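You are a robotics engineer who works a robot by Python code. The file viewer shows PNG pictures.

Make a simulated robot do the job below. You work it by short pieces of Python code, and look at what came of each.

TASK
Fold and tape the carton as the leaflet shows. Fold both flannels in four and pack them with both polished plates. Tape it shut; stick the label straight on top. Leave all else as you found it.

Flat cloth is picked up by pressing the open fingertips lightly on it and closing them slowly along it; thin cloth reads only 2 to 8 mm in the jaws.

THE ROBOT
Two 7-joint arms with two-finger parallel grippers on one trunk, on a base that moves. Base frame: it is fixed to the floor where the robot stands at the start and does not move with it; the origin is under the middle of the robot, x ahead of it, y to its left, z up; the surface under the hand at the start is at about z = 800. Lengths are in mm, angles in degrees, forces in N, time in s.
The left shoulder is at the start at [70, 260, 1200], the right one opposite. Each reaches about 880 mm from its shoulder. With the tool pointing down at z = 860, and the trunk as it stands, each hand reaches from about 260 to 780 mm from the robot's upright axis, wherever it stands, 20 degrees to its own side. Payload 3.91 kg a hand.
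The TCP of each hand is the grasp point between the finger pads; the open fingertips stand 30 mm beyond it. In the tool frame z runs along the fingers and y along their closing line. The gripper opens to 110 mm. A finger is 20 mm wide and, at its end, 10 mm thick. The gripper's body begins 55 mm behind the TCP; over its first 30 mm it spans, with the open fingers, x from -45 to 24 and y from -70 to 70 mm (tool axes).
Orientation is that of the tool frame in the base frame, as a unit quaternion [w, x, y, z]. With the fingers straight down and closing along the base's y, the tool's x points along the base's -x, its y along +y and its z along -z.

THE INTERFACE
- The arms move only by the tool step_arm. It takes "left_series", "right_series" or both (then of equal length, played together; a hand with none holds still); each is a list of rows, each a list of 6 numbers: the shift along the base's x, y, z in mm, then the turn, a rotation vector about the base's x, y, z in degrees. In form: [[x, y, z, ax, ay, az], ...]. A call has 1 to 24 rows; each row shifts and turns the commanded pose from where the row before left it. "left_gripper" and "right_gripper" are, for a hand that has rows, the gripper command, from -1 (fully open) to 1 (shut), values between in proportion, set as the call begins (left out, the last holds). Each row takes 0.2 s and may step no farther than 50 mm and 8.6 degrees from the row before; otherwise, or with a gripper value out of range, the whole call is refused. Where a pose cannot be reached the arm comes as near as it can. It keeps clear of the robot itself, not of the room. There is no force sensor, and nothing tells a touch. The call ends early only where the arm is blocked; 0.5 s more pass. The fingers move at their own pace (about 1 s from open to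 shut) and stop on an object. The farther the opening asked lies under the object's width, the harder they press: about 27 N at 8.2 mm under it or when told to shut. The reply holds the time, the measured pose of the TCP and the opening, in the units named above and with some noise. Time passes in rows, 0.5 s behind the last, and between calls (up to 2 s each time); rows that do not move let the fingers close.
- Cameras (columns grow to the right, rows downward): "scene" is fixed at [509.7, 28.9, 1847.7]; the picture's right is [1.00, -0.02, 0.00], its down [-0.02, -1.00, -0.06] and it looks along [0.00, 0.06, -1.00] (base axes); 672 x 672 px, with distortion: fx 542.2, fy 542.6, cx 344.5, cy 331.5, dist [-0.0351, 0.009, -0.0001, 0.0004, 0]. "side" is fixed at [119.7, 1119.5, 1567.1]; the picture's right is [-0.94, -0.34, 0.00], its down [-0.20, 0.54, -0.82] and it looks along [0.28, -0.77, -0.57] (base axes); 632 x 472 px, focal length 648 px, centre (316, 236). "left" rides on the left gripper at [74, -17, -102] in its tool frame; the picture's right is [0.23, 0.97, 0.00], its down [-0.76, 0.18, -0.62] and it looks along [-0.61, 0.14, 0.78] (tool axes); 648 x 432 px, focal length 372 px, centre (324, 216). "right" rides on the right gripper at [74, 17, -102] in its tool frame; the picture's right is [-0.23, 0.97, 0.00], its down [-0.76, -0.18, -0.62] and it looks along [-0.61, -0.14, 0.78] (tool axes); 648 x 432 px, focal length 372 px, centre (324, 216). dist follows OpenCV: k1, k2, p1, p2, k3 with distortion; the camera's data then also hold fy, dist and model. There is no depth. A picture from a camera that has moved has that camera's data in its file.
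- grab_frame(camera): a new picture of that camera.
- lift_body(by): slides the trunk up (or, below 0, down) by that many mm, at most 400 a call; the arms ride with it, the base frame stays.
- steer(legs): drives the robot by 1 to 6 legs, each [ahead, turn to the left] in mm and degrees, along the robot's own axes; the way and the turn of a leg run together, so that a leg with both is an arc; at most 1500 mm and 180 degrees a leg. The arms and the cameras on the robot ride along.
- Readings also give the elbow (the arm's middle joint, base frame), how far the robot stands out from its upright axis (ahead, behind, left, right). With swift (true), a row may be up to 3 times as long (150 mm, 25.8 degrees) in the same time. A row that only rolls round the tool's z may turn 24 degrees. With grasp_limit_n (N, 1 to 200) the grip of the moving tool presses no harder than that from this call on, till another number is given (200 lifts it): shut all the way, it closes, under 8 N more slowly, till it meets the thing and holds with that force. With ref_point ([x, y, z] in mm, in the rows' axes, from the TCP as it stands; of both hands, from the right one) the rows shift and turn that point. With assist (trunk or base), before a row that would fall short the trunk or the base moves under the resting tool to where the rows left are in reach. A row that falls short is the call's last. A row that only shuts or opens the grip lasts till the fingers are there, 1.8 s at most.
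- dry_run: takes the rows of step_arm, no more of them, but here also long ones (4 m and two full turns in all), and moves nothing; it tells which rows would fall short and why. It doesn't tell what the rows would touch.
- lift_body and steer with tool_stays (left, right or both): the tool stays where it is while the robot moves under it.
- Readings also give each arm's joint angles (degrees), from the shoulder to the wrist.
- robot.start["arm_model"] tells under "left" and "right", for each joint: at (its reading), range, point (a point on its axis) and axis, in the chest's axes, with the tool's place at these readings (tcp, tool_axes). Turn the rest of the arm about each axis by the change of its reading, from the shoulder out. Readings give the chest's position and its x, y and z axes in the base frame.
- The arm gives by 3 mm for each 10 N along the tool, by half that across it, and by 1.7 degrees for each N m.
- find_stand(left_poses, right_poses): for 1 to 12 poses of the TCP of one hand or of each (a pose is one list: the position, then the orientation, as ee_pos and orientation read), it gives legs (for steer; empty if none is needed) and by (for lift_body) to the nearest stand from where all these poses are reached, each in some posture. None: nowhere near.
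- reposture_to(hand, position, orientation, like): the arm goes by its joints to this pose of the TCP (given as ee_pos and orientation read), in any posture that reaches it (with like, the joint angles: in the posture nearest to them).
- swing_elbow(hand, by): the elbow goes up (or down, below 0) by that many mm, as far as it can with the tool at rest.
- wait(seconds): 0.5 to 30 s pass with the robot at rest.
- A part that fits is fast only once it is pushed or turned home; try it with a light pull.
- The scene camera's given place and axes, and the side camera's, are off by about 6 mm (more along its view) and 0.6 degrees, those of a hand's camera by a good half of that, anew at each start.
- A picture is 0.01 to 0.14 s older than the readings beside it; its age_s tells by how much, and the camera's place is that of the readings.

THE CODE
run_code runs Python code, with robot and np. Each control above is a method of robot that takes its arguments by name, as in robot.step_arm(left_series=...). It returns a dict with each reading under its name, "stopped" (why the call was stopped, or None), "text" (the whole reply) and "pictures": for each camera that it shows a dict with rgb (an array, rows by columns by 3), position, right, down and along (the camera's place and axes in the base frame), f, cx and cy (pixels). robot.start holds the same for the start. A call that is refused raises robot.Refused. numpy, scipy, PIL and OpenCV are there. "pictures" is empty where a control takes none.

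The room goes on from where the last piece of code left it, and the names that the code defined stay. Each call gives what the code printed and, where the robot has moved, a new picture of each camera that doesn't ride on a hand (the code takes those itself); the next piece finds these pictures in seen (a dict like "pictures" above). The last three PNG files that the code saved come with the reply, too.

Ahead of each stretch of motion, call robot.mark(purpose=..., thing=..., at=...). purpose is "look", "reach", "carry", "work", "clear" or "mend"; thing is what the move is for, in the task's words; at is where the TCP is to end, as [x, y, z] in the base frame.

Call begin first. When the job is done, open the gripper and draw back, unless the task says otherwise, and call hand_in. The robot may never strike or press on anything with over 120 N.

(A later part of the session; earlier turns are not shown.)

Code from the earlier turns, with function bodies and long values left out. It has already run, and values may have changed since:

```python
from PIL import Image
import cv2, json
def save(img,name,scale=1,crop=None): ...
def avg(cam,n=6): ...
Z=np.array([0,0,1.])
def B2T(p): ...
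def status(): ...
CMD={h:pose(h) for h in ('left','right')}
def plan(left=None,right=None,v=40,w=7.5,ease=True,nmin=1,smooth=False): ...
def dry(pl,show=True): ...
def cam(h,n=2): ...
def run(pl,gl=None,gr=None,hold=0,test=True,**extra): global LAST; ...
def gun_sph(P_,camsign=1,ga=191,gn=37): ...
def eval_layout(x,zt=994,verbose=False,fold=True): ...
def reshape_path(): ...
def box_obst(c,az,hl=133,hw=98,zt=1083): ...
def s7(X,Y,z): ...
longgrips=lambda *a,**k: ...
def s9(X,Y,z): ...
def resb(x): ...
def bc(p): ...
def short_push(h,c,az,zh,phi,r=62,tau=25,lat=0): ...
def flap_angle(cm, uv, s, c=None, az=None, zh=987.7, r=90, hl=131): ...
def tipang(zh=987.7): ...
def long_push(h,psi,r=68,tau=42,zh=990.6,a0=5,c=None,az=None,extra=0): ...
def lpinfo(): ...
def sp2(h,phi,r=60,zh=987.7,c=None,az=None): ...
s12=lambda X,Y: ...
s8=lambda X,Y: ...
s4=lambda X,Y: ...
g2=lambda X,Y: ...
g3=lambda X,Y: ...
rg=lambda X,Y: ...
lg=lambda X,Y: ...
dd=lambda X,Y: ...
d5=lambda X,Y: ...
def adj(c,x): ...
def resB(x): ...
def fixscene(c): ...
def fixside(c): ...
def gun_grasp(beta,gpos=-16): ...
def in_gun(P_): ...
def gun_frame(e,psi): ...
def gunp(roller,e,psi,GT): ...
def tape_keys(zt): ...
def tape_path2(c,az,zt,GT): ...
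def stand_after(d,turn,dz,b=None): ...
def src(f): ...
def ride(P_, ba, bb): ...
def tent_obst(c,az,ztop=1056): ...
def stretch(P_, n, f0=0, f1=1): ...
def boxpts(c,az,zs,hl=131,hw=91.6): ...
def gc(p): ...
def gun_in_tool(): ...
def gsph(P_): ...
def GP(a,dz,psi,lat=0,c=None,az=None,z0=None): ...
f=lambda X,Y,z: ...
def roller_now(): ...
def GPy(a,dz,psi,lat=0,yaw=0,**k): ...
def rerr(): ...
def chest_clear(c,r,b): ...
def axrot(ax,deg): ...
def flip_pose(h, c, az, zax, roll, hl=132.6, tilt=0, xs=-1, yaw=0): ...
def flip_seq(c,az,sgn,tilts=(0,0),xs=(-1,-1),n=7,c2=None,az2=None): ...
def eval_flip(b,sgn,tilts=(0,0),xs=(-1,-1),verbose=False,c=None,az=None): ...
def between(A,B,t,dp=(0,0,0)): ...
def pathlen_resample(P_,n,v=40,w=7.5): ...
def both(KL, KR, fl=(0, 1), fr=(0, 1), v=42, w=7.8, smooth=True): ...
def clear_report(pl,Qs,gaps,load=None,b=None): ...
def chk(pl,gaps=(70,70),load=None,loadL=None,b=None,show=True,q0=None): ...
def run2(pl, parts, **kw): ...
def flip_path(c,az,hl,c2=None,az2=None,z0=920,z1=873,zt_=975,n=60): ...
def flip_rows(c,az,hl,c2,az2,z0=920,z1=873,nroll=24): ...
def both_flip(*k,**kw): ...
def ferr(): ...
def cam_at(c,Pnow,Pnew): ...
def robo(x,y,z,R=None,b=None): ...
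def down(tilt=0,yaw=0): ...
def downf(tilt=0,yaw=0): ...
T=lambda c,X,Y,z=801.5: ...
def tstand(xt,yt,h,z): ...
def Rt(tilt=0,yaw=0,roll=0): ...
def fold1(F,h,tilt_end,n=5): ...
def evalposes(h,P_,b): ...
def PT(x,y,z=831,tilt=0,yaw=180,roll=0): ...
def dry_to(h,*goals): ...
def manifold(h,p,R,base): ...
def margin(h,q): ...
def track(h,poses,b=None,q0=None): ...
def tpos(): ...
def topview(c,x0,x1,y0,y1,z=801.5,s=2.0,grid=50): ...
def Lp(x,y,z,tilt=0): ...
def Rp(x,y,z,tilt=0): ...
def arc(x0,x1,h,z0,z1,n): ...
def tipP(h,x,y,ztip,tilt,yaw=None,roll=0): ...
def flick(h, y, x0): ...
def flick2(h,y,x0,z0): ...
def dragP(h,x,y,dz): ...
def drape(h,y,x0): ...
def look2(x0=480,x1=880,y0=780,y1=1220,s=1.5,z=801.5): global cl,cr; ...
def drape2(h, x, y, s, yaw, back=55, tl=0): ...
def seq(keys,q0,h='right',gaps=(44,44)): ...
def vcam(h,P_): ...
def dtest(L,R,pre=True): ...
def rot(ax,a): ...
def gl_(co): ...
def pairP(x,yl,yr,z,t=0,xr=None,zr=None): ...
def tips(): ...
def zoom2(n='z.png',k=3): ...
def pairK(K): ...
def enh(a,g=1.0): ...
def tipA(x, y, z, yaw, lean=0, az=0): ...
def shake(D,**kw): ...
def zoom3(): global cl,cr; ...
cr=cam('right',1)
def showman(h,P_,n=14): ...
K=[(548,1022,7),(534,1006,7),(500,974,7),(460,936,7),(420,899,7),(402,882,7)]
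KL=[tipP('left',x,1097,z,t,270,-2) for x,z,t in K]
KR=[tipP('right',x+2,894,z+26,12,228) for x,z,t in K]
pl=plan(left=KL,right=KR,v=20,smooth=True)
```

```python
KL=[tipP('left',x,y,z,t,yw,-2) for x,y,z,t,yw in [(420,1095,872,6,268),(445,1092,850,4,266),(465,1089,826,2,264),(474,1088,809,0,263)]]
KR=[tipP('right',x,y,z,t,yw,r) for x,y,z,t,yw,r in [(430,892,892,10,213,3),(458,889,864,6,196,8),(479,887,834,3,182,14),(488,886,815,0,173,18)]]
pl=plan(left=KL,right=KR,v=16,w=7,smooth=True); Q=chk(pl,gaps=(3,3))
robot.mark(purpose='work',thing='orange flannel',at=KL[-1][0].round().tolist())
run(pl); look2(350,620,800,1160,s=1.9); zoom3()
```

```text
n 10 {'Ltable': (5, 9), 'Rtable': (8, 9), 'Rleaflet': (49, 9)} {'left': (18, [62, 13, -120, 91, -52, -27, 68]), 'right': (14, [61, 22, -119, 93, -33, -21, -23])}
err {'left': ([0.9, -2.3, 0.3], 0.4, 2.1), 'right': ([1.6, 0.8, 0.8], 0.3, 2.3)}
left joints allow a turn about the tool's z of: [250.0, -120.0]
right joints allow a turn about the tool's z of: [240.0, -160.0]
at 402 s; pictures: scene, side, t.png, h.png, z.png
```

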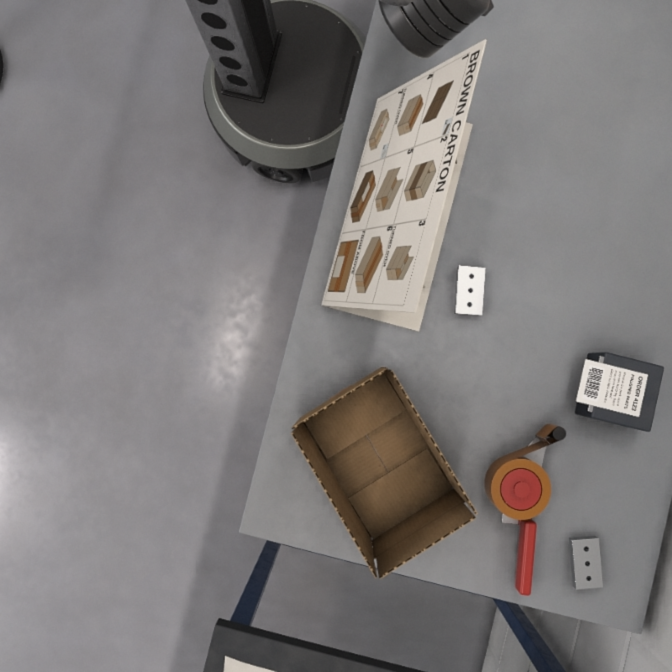

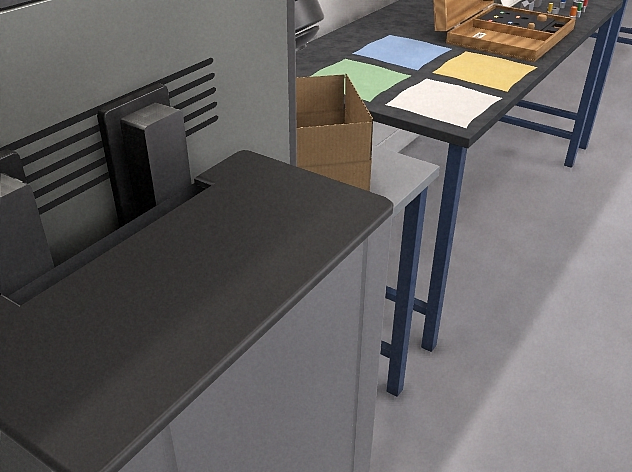

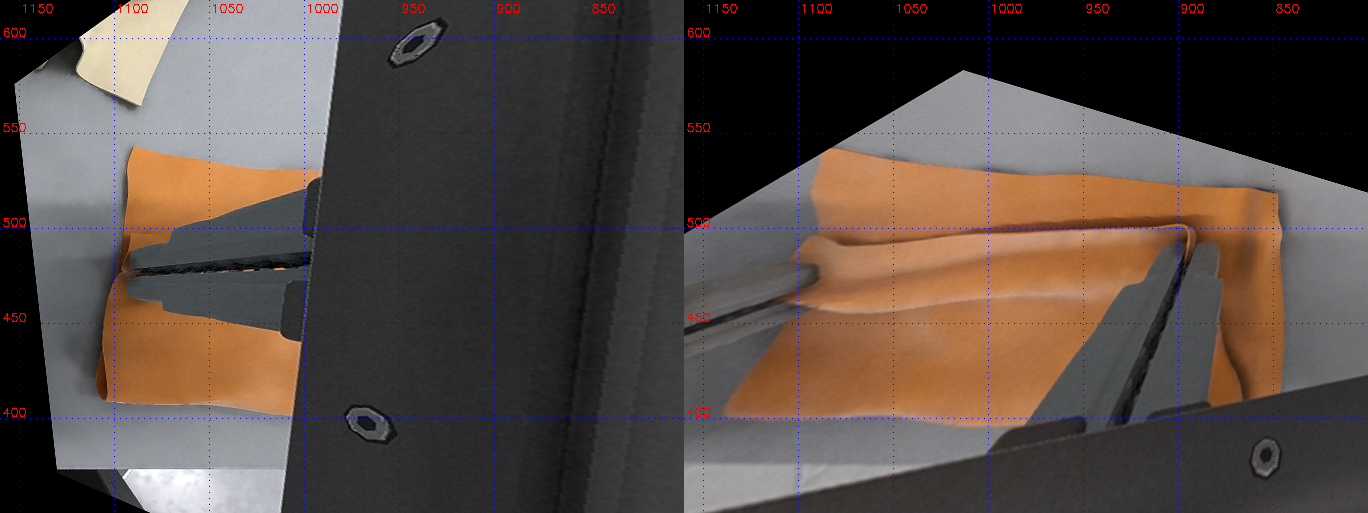

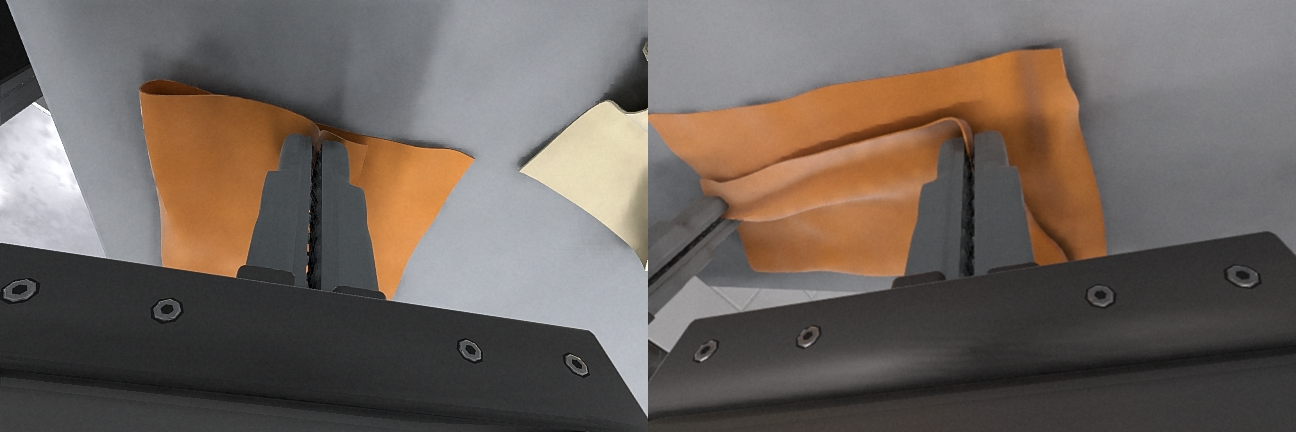

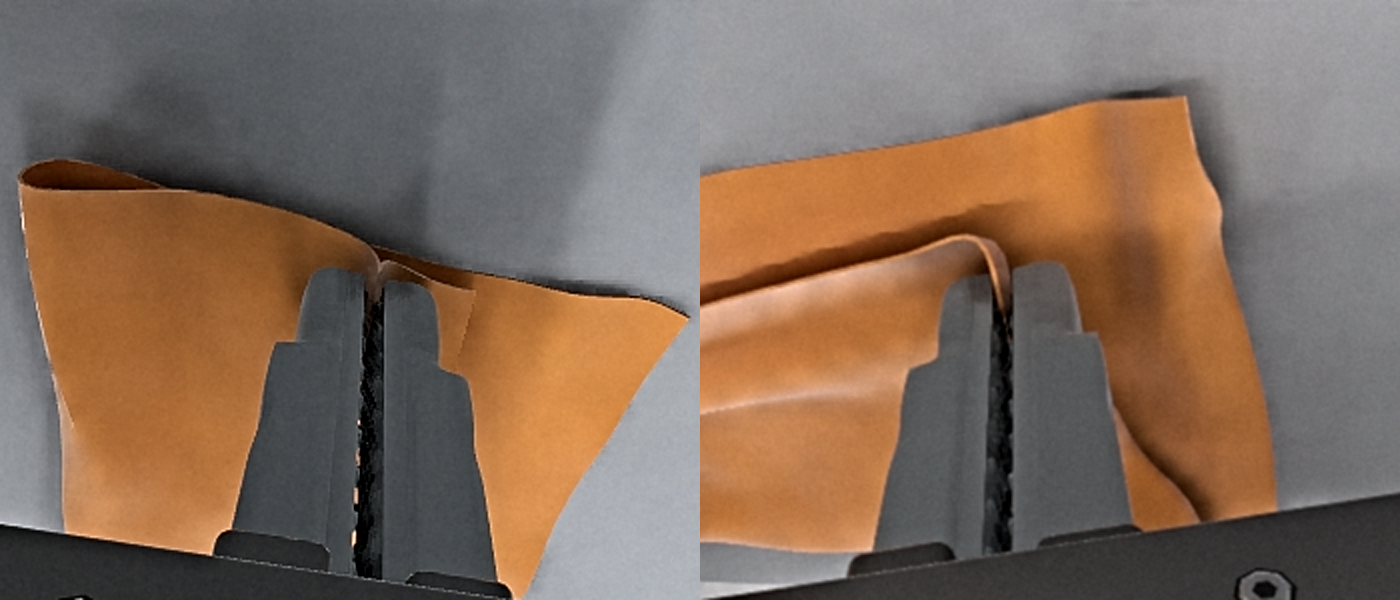

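```python
robot.mark(purpose='clear',thing='orange flannel',at=tipP('right',484,850,850,0,173,10)[0].round().tolist())
KR=[tipP('right',x,y,z,0,173,r) for x,y,z,r in [(488,887,812,18),(487,876,811,17),(485,860,811,15),(483,845,814,13),(483,842,835,10),(484,860,865,6)]]
pl=plan(right=KR,v=11,smooth=True); pl={'right':[CMD['right']]*2+pl['right']}; chk(pl,gaps=(3,14))
run(pl,gr=13,grasp_limit_n=200)
run(plan(left=tipP('left',474,1088,801.6,0,263,-2),v=8)); print(tips())
pl=plan(left=tipP('left',494,1085.5,801.6,0,263,-2),v=8,ease=False)
run(pl,gl=42)
look2(350,620,800,1160,s=1.9); zoom3()
```

```text
n 13 {'Ltable': (5, 0), 'Rtable': (3, 3), 'Rleaflet': (42, 5)} {'right': (29, [66, 20, -114, 102, -55, -27, -6])}
err {'right': ([1.3, 0.8, 0.7], 0.5, 13.1)}
right joints allow a turn about the tool's z of: [190.0, -180.0]
err {'left': ([0.0, -0.8, 1.0], 0.5, 2.1)}
left joints allow a turn about the tool's z of: [250.0, -140.0]
[[474.3, 1087.4, 802.6], [485.2, 860.7, 865.5]]
err {'left': ([0.8, -0.8, 0.8], 0.5, 42.2)}
left joints allow a turn about the tool's z of: [250.0, -150.0]
at 406 s; pictures: scene, side, t.png, h.png, z.png
```

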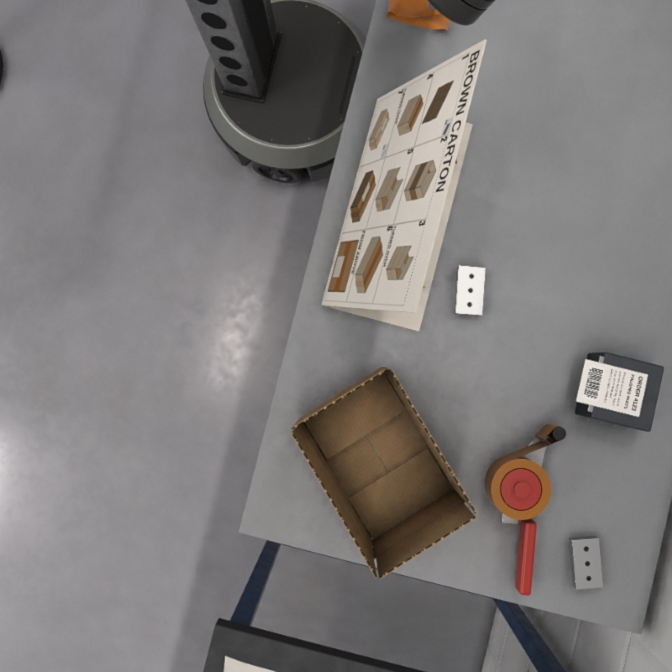

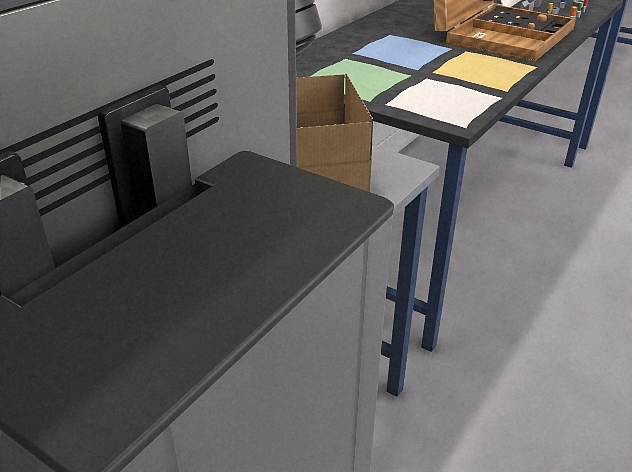

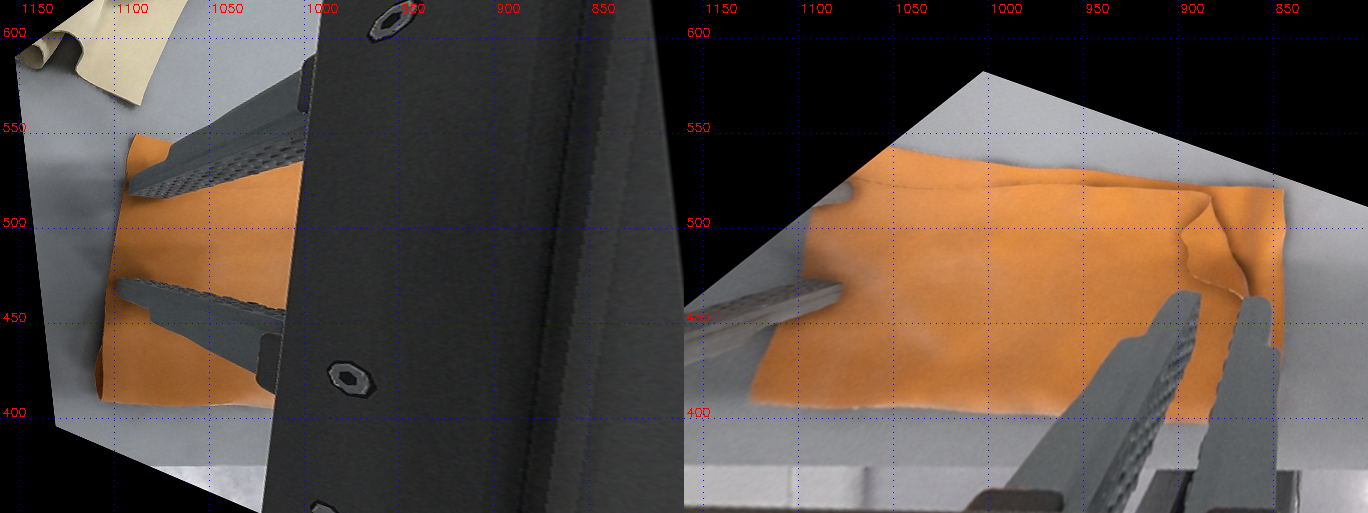

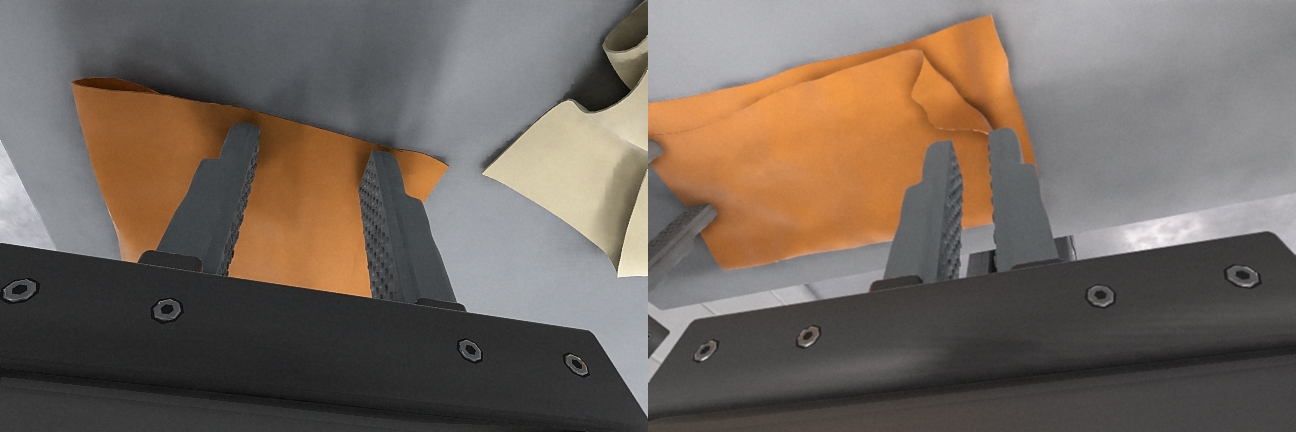

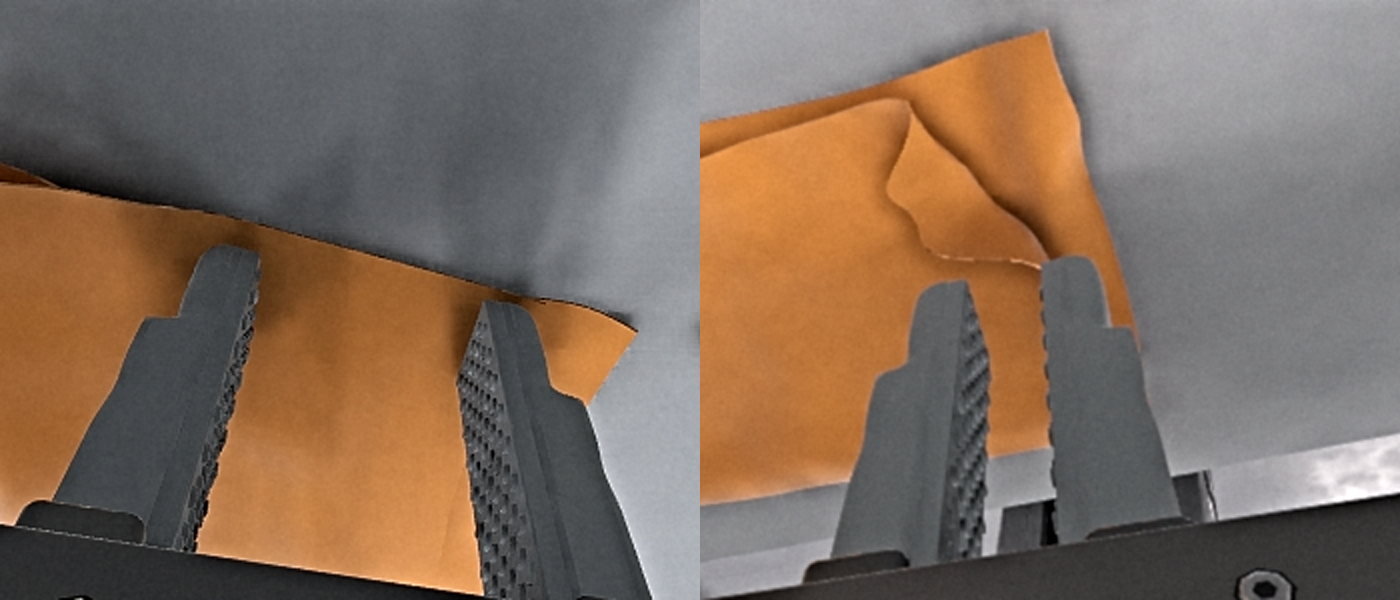

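```python
def flickP(h,x0,y0,az,z0,yaw,half=30,lean=0):
    # a pad meets the hem's free edge at (x0,y0) and sweeps toward table azimuth az; the tool's middle runs `half` ahead of it
    d=np.array([np.cos(np.radians(az)),np.sin(np.radians(az))])
    return [tipP(h,*(np.array([x0,y0])+d*(s+half)),z0+dz,0,yaw) for s,dz in [(-8,0),(-1,0),(4,0),(7,2.5),(11,7),(19,13),(32,17),(48,20),(60,26)]]
F=flickP('right',483,897,-75,802.2,195,half=22)
pre=(F[0][0]+18*Z,F[0][1])
pl=plan(right=[pre,F[0]],v=18); chk(pl,gaps=(42,44))
robot.mark(purpose='mend',thing='orange flannel',at=F[-1][0].round().tolist())
if run(pl,gr=44):
    print(tips()); c0=cam('right',2); save(c0,'a.png',2.5,(130,0,520,280))
```

```text
n 6 {'Ltable': (-1, 5), 'Rtable': (-2, 5)} {'right': (24, [63, 8, -123, 86, -51, -24, -27])}
err {'right': ([0.6, 0.1, 0.4], 0.5, 44.3)}
right joints allow a turn about the tool's z of: [230.0, -160.0]
[[495.1, 1084.8, 802.5], [487.1, 883.6, 802.6]]
at 408 s; pictures: scene, side, a.png
```

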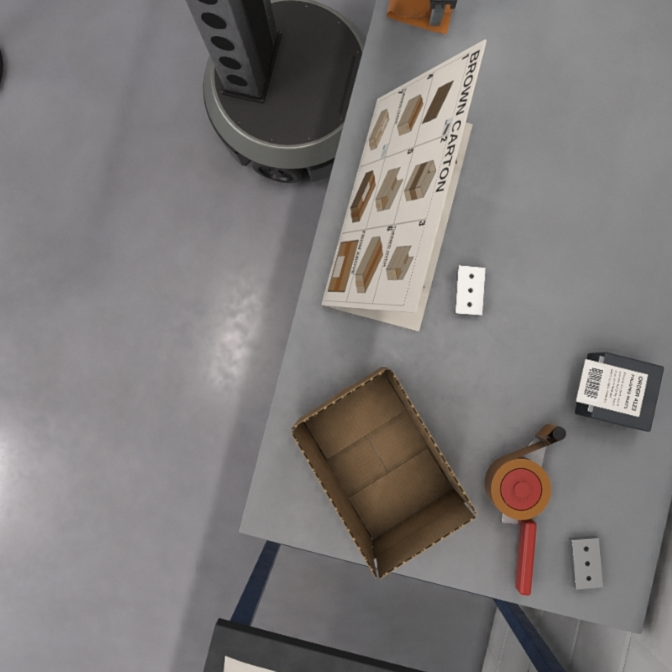

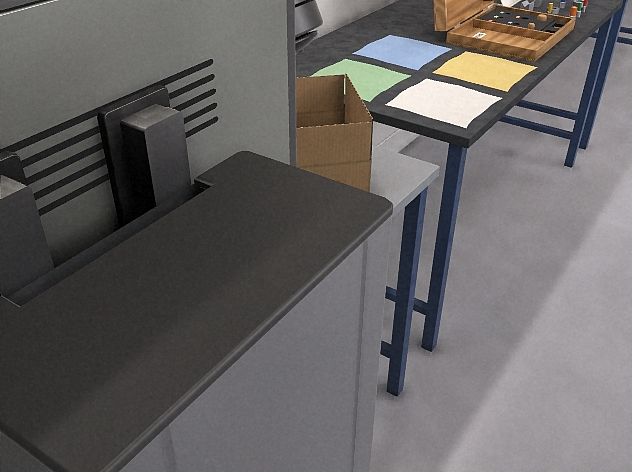

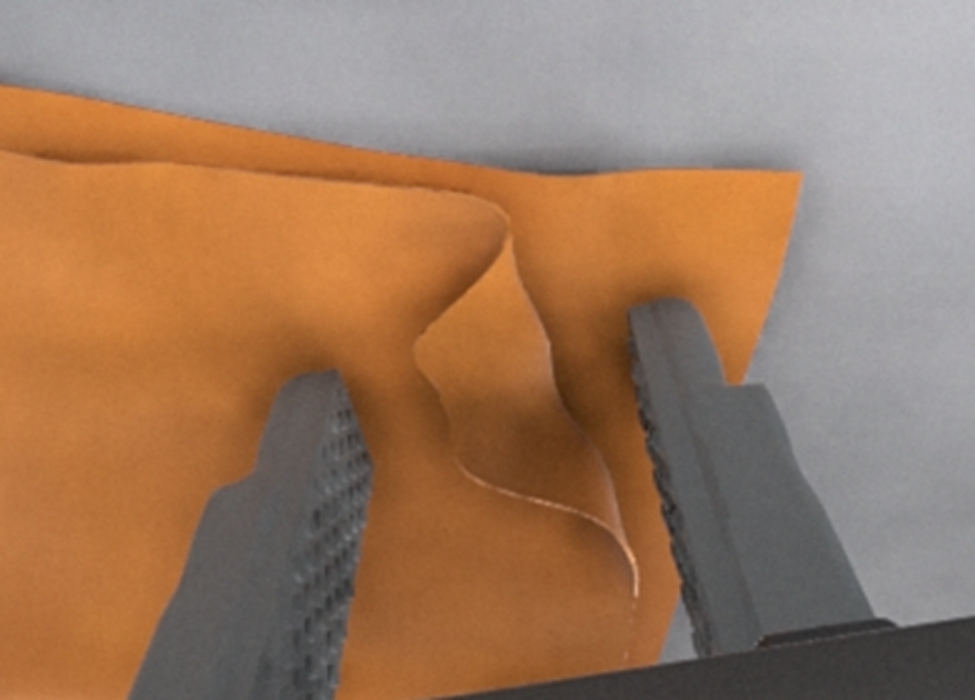

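```python
pl=plan(right=F[1:],v=7,ease=False); chk(pl,gaps=(42,44))
run(pl); look2(350,620,800,1160,s=1.9); save(cr,'a.png',2)
```

```text
n 11 {'Ltable': (-1, 10), 'Rtable': (-2, 0), 'Rleaflet': (52, 10)} {'right': (23, [67, 18, -122, 93, -52, -24, -32])}
err {'right': ([1.0, 0.3, 0.9], 0.5, 44.3)}
right joints allow a turn about the tool's z of: [220.0, -150.0]
at 411 s; pictures: scene, side, t.png, h.png, a.png
```

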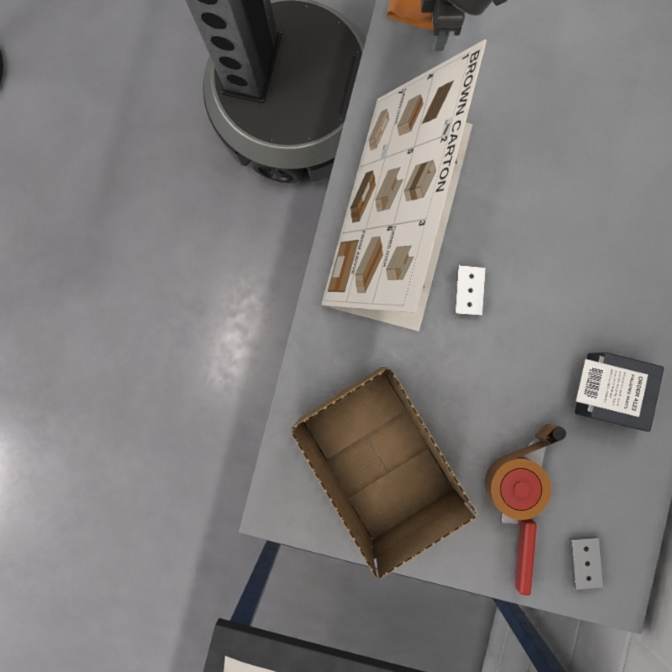

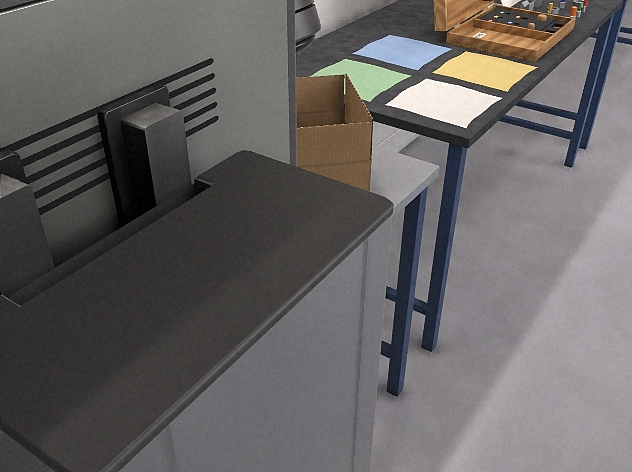

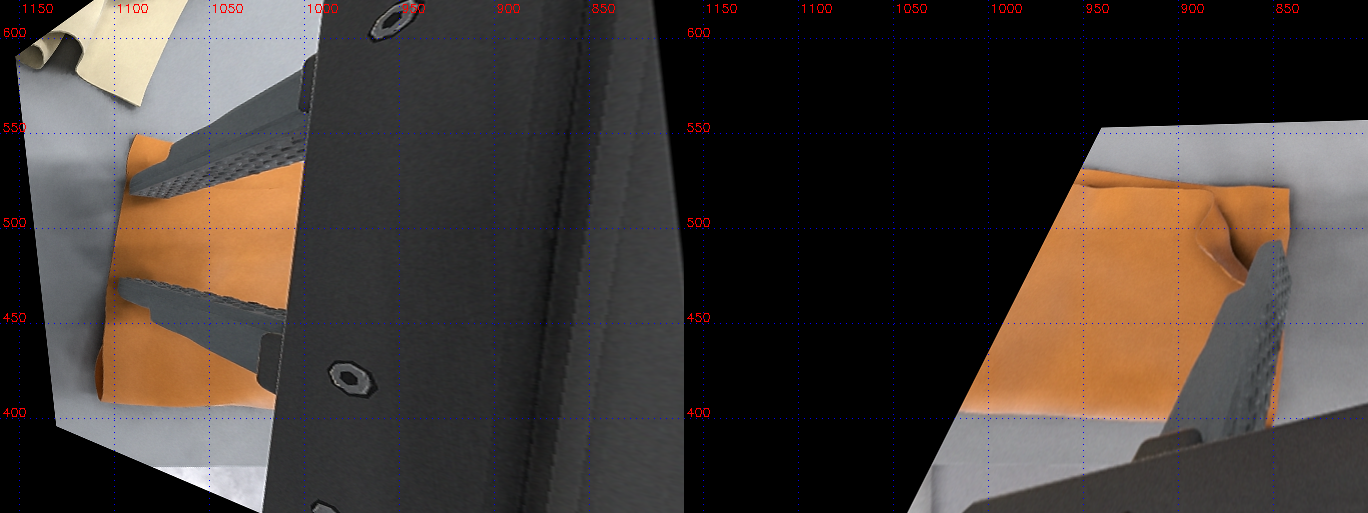

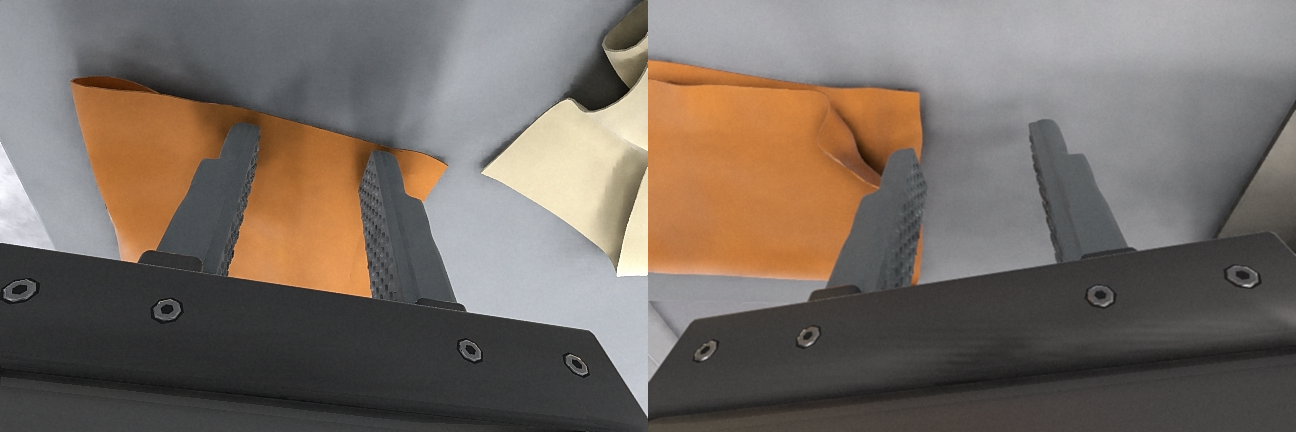

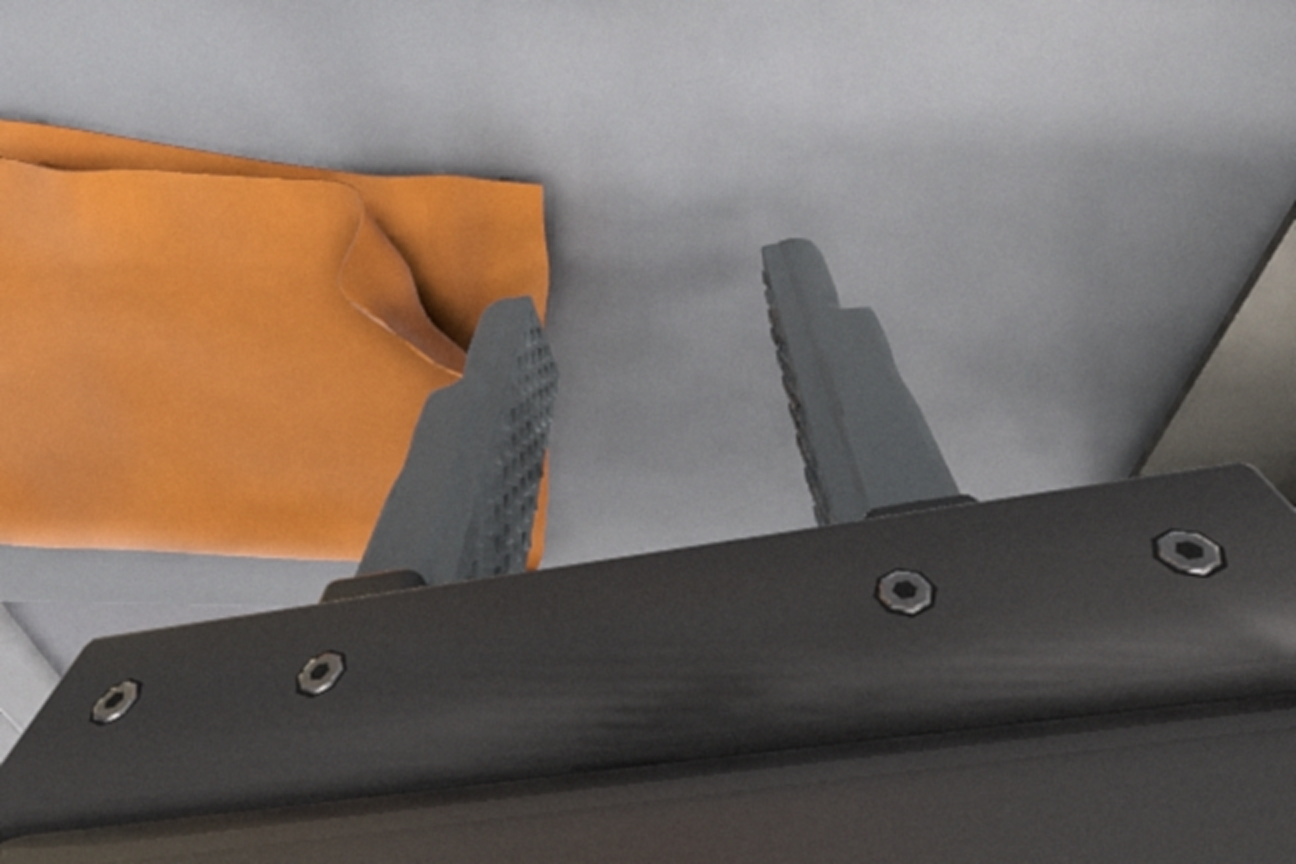

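```python
cr=cam('right',8); cl=cam('left',3)
Image.fromarray(enh(cv2.resize(cr['rgb'][70:220,130:300],None,fx=7,fy=7,interpolation=cv2.INTER_CUBIC),1.2)).save('a.png'); print(B2T(cr['position']))
sc=fixscene(avg('scene',6)); save(sc,'b.png',9,(380,0,480,60))
```

```text
[580.2 821.2 960.7]
at 411 s; pictures: a.png, b.png
```

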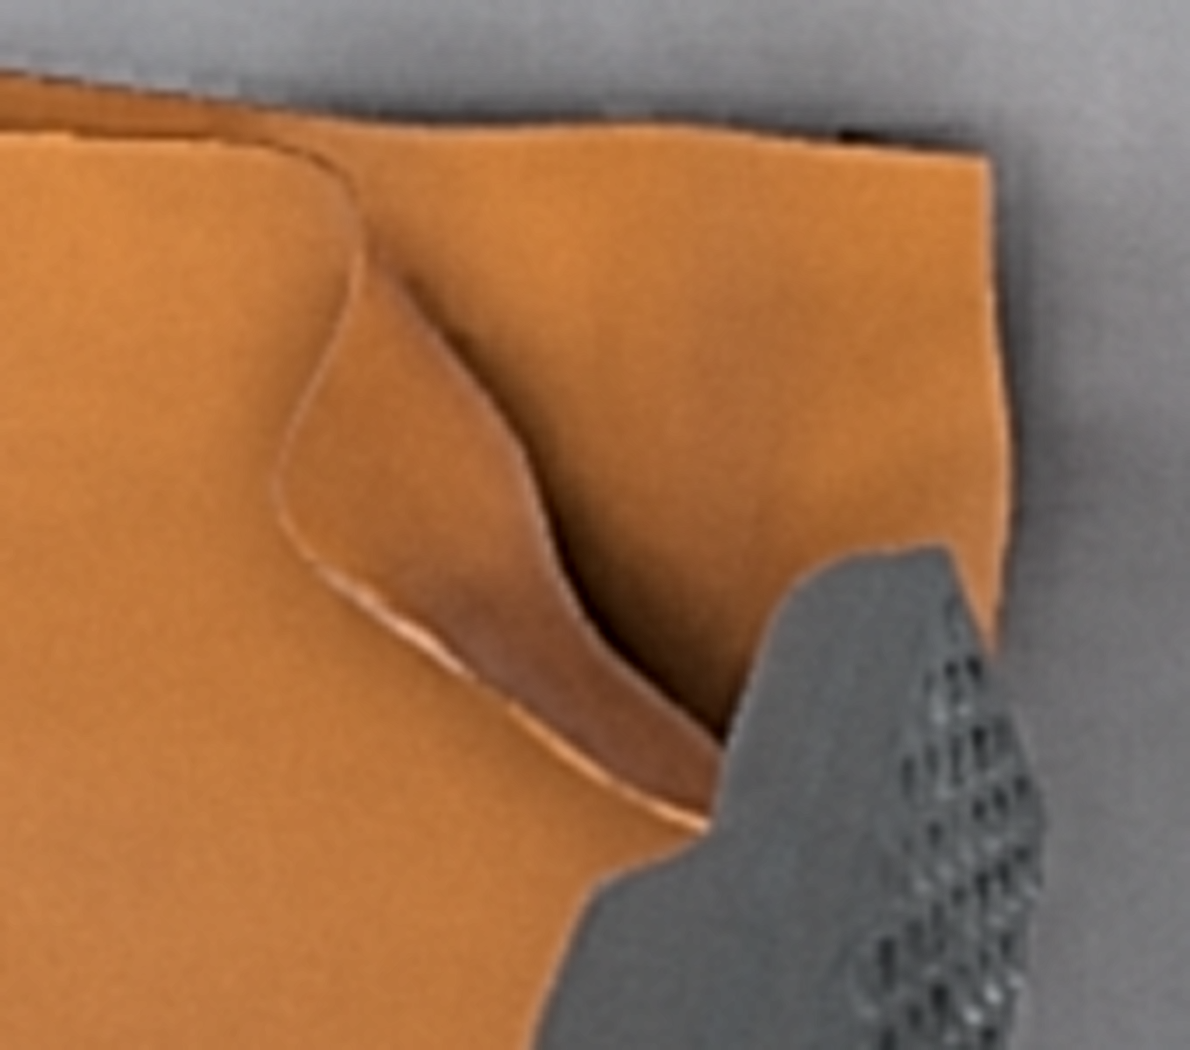

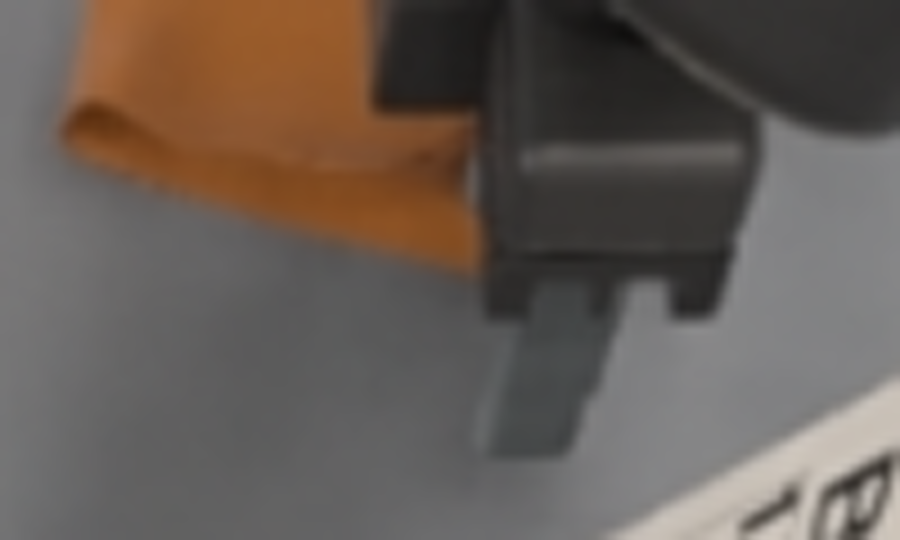

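```python
KL=[tipP('left',495,1086,825,0,263,-2),tipP('left',520,1125,880,2,266,-2),tipP('left',560,1170,925,3,270,0)]
KR=[tipP('right',495,860,855,0,190),tipP('right',475,935,855,0,179),tipP('right',466,972,825,0,175)]
pl=both(KL,KR,fl=(0,0.8),fr=(0.1,1),v=30); chk(pl,gaps=(42,100))
robot.mark(purpose='reach',thing='orange flannel',at=tipP('right',466,972,800,0,175)[0].round().tolist())
run(pl,gr=100); look2(350,780,800,1260,s=1.45)
```

```text
n 9 {'Ltable': (9, 0), 'Rtable': (21, 8), 'Rleaflet': (53, 0)} {'left': (24, [78, 25, -116, 101, -60, -20, 74]), 'right': (20, [61, -3, -117, 81, -61, -25, 0])}
err {'left': ([0.0, -0.8, 0.0], 0.2, 42.2), 'right': ([0.9, 0.9, 0.9], 0.4, 100.3)}
left joints allow a turn about the tool's z of: [250.0, -100.0]
right joints allow a turn about the tool's z of: [190.0, -190.0]
at 413 s; pictures: scene, side, t.png, h.png
```

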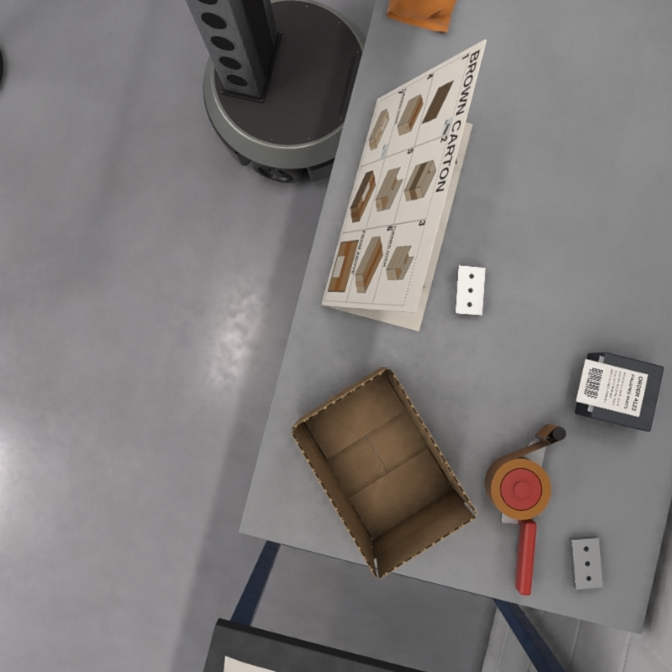

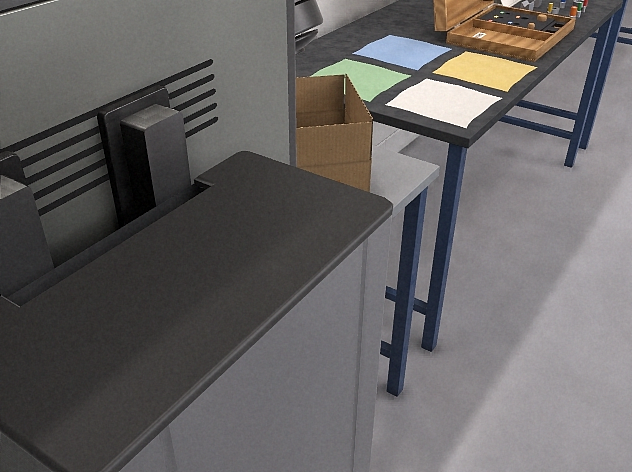

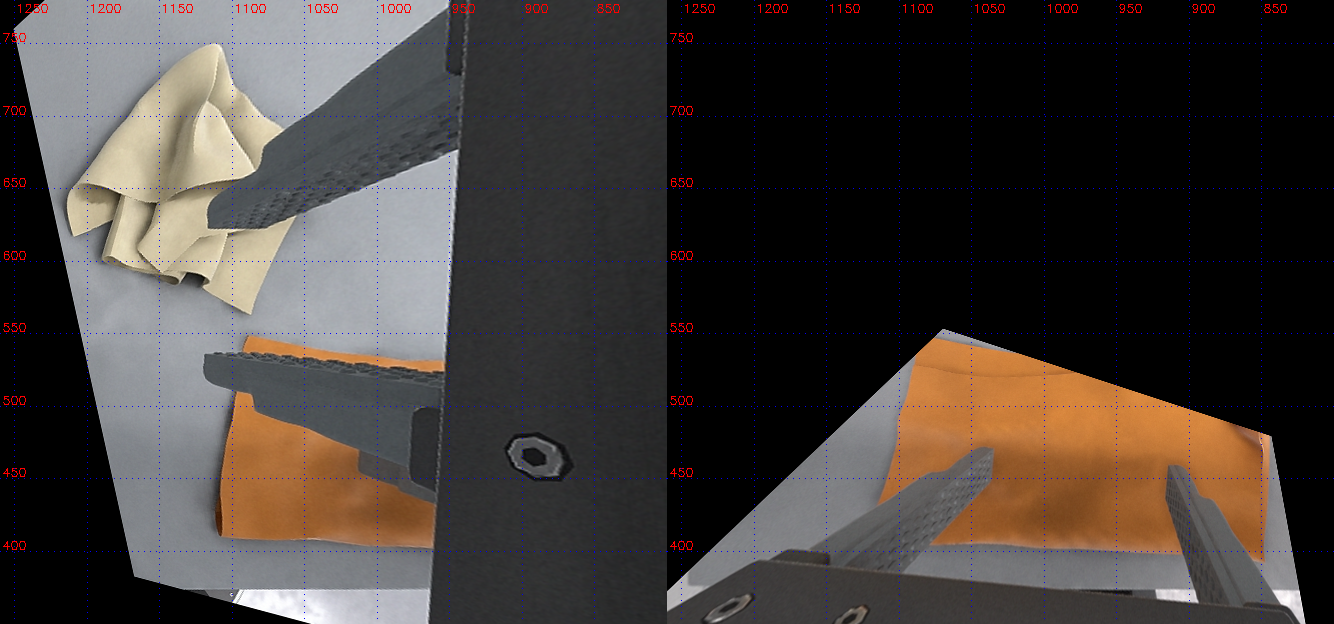

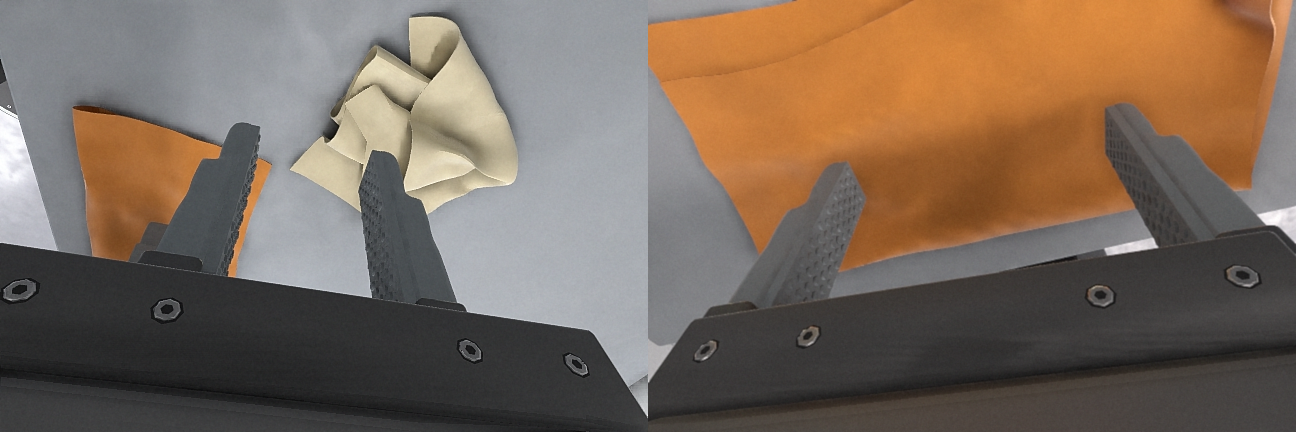

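```python
CREAM1=cl
Krot=[tipP('right',x,y,800.3,0,175-85*t) for t,x,y in [(0,466,972),(0.15,470,950),(0.3,478,934),(0.5,494,925),(0.75,530,923),(1,566,925)]]
pl=plan(right=[tipP('right',466,972,811,0,175),Krot[0]],v=12)
robot.mark(purpose='work',thing='orange flannel',at=Krot[-1][0].round().tolist())
if run(pl):
    pl=plan(right=Krot[1:],v=16,w=6,smooth=True); chk(pl,gaps=(42,100)); run(pl)
KR=[tipP('right',566,925,820,0,90,0),tipP('right',566,900,852,0,90,3),tipP('right',566,868,850,0,90,5)]
KL=[tipP('left',563,1090,900,2,270,-5),tipP('left',566,1000,860,0,270,-10)]
pl=both(KL,KR,v=30); chk(pl,gaps=(44,44))
robot.mark(purpose='reach',thing='orange flannel',at=tipP('right',566,860,800,0,90)[0].round().tolist())
run2(pl,[(2,None,None),(None,48,44)]); look2(400,740,780,1080,s=2.1)
```

```text
err {'right': ([0.9, 1.0, 1.3], 0.3, 100.3)}
right joints allow a turn about the tool's z of: [340.0, -180.0]
n 16 {'Rtable': (-4, 0)} {'right': (20, [54, 3, -96, 60, -63, -27, 53])}
err {'right': ([0.8, 0.8, 1.3], 0.4, 100.3)}
right joints allow a turn about the tool's z of: [230.0, -260.0]
n 8 {'Ltable': (56, 7), 'Rtable': (2, 0)} {'left': (25, [68, 6, -113, 77, -51, -13, 69]), 'right': (16, [57, 18, -93, 80, -65, -25, 56])}
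err {'left': ([0.5, -0.2, -0.3], 0.4, 42.2), 'right': ([1.1, 0.4, 1.4], 0.5, 100.3)}
left joints allow a turn about the tool's z of: [260.0, -100.0]
right joints allow a turn about the tool's z of: [240.0, -260.0]
err {'left': ([0.9, -1.4, -0.1], 0.4, 48.1), 'right': ([0.9, 0.3, 0.8], 0.3, 44.3)}
left joints allow a turn about the tool's z of: [260.0, -140.0]
right joints allow a turn about the tool's z of: [130.0, -250.0]
at 420 s; pictures: scene, side, t.png, h.png
```

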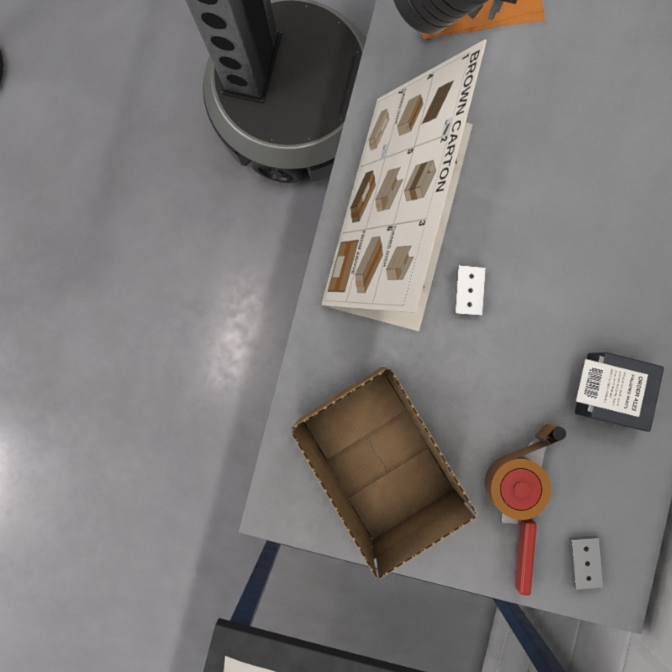

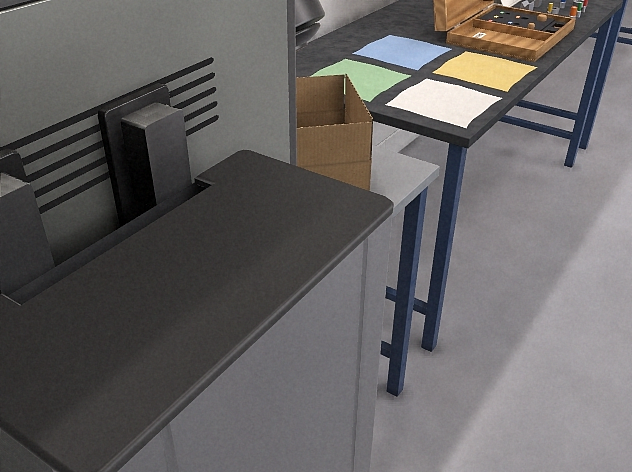

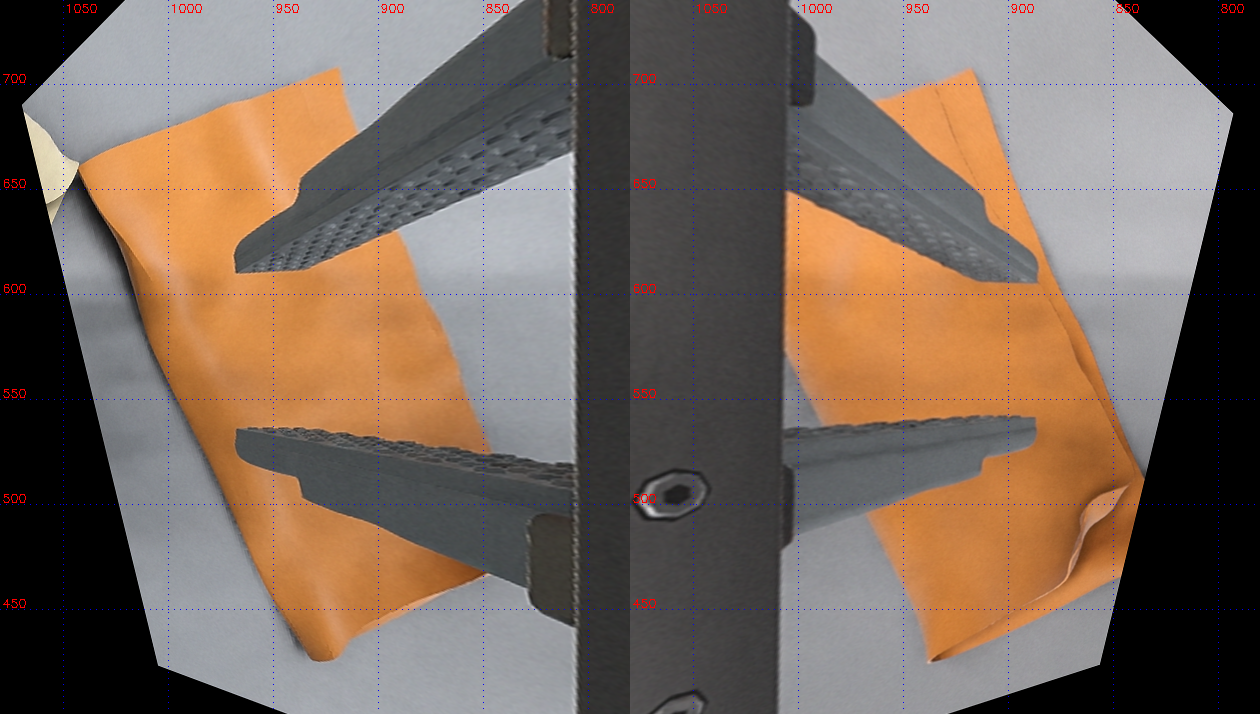

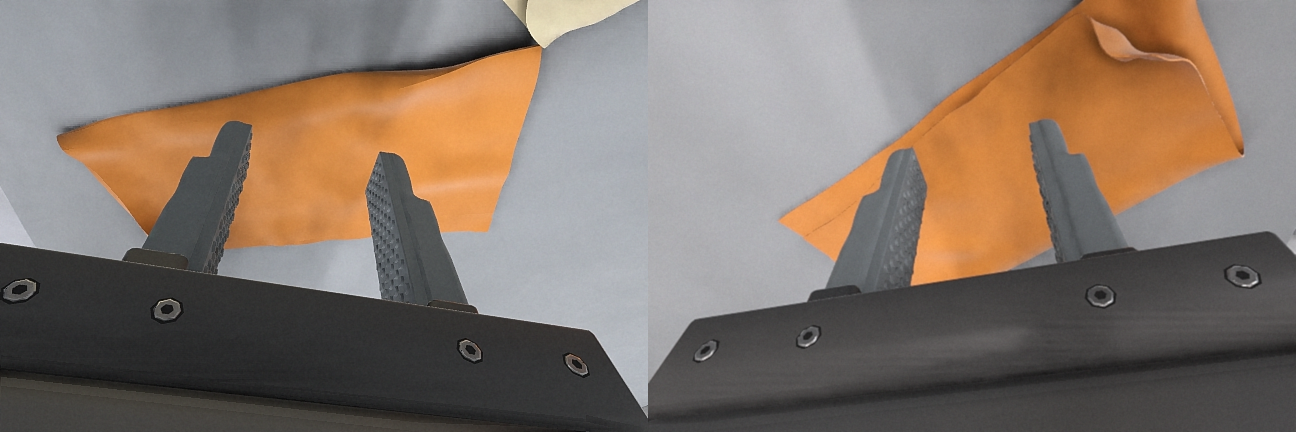

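```python
cr=cam('right',8)
Image.fromarray(enh(topview(cr,500,640,820,930,z=801.5,s=7,grid=10),2.0)).save('t.png')
```

```text
at 420 s; pictures: t.png
```

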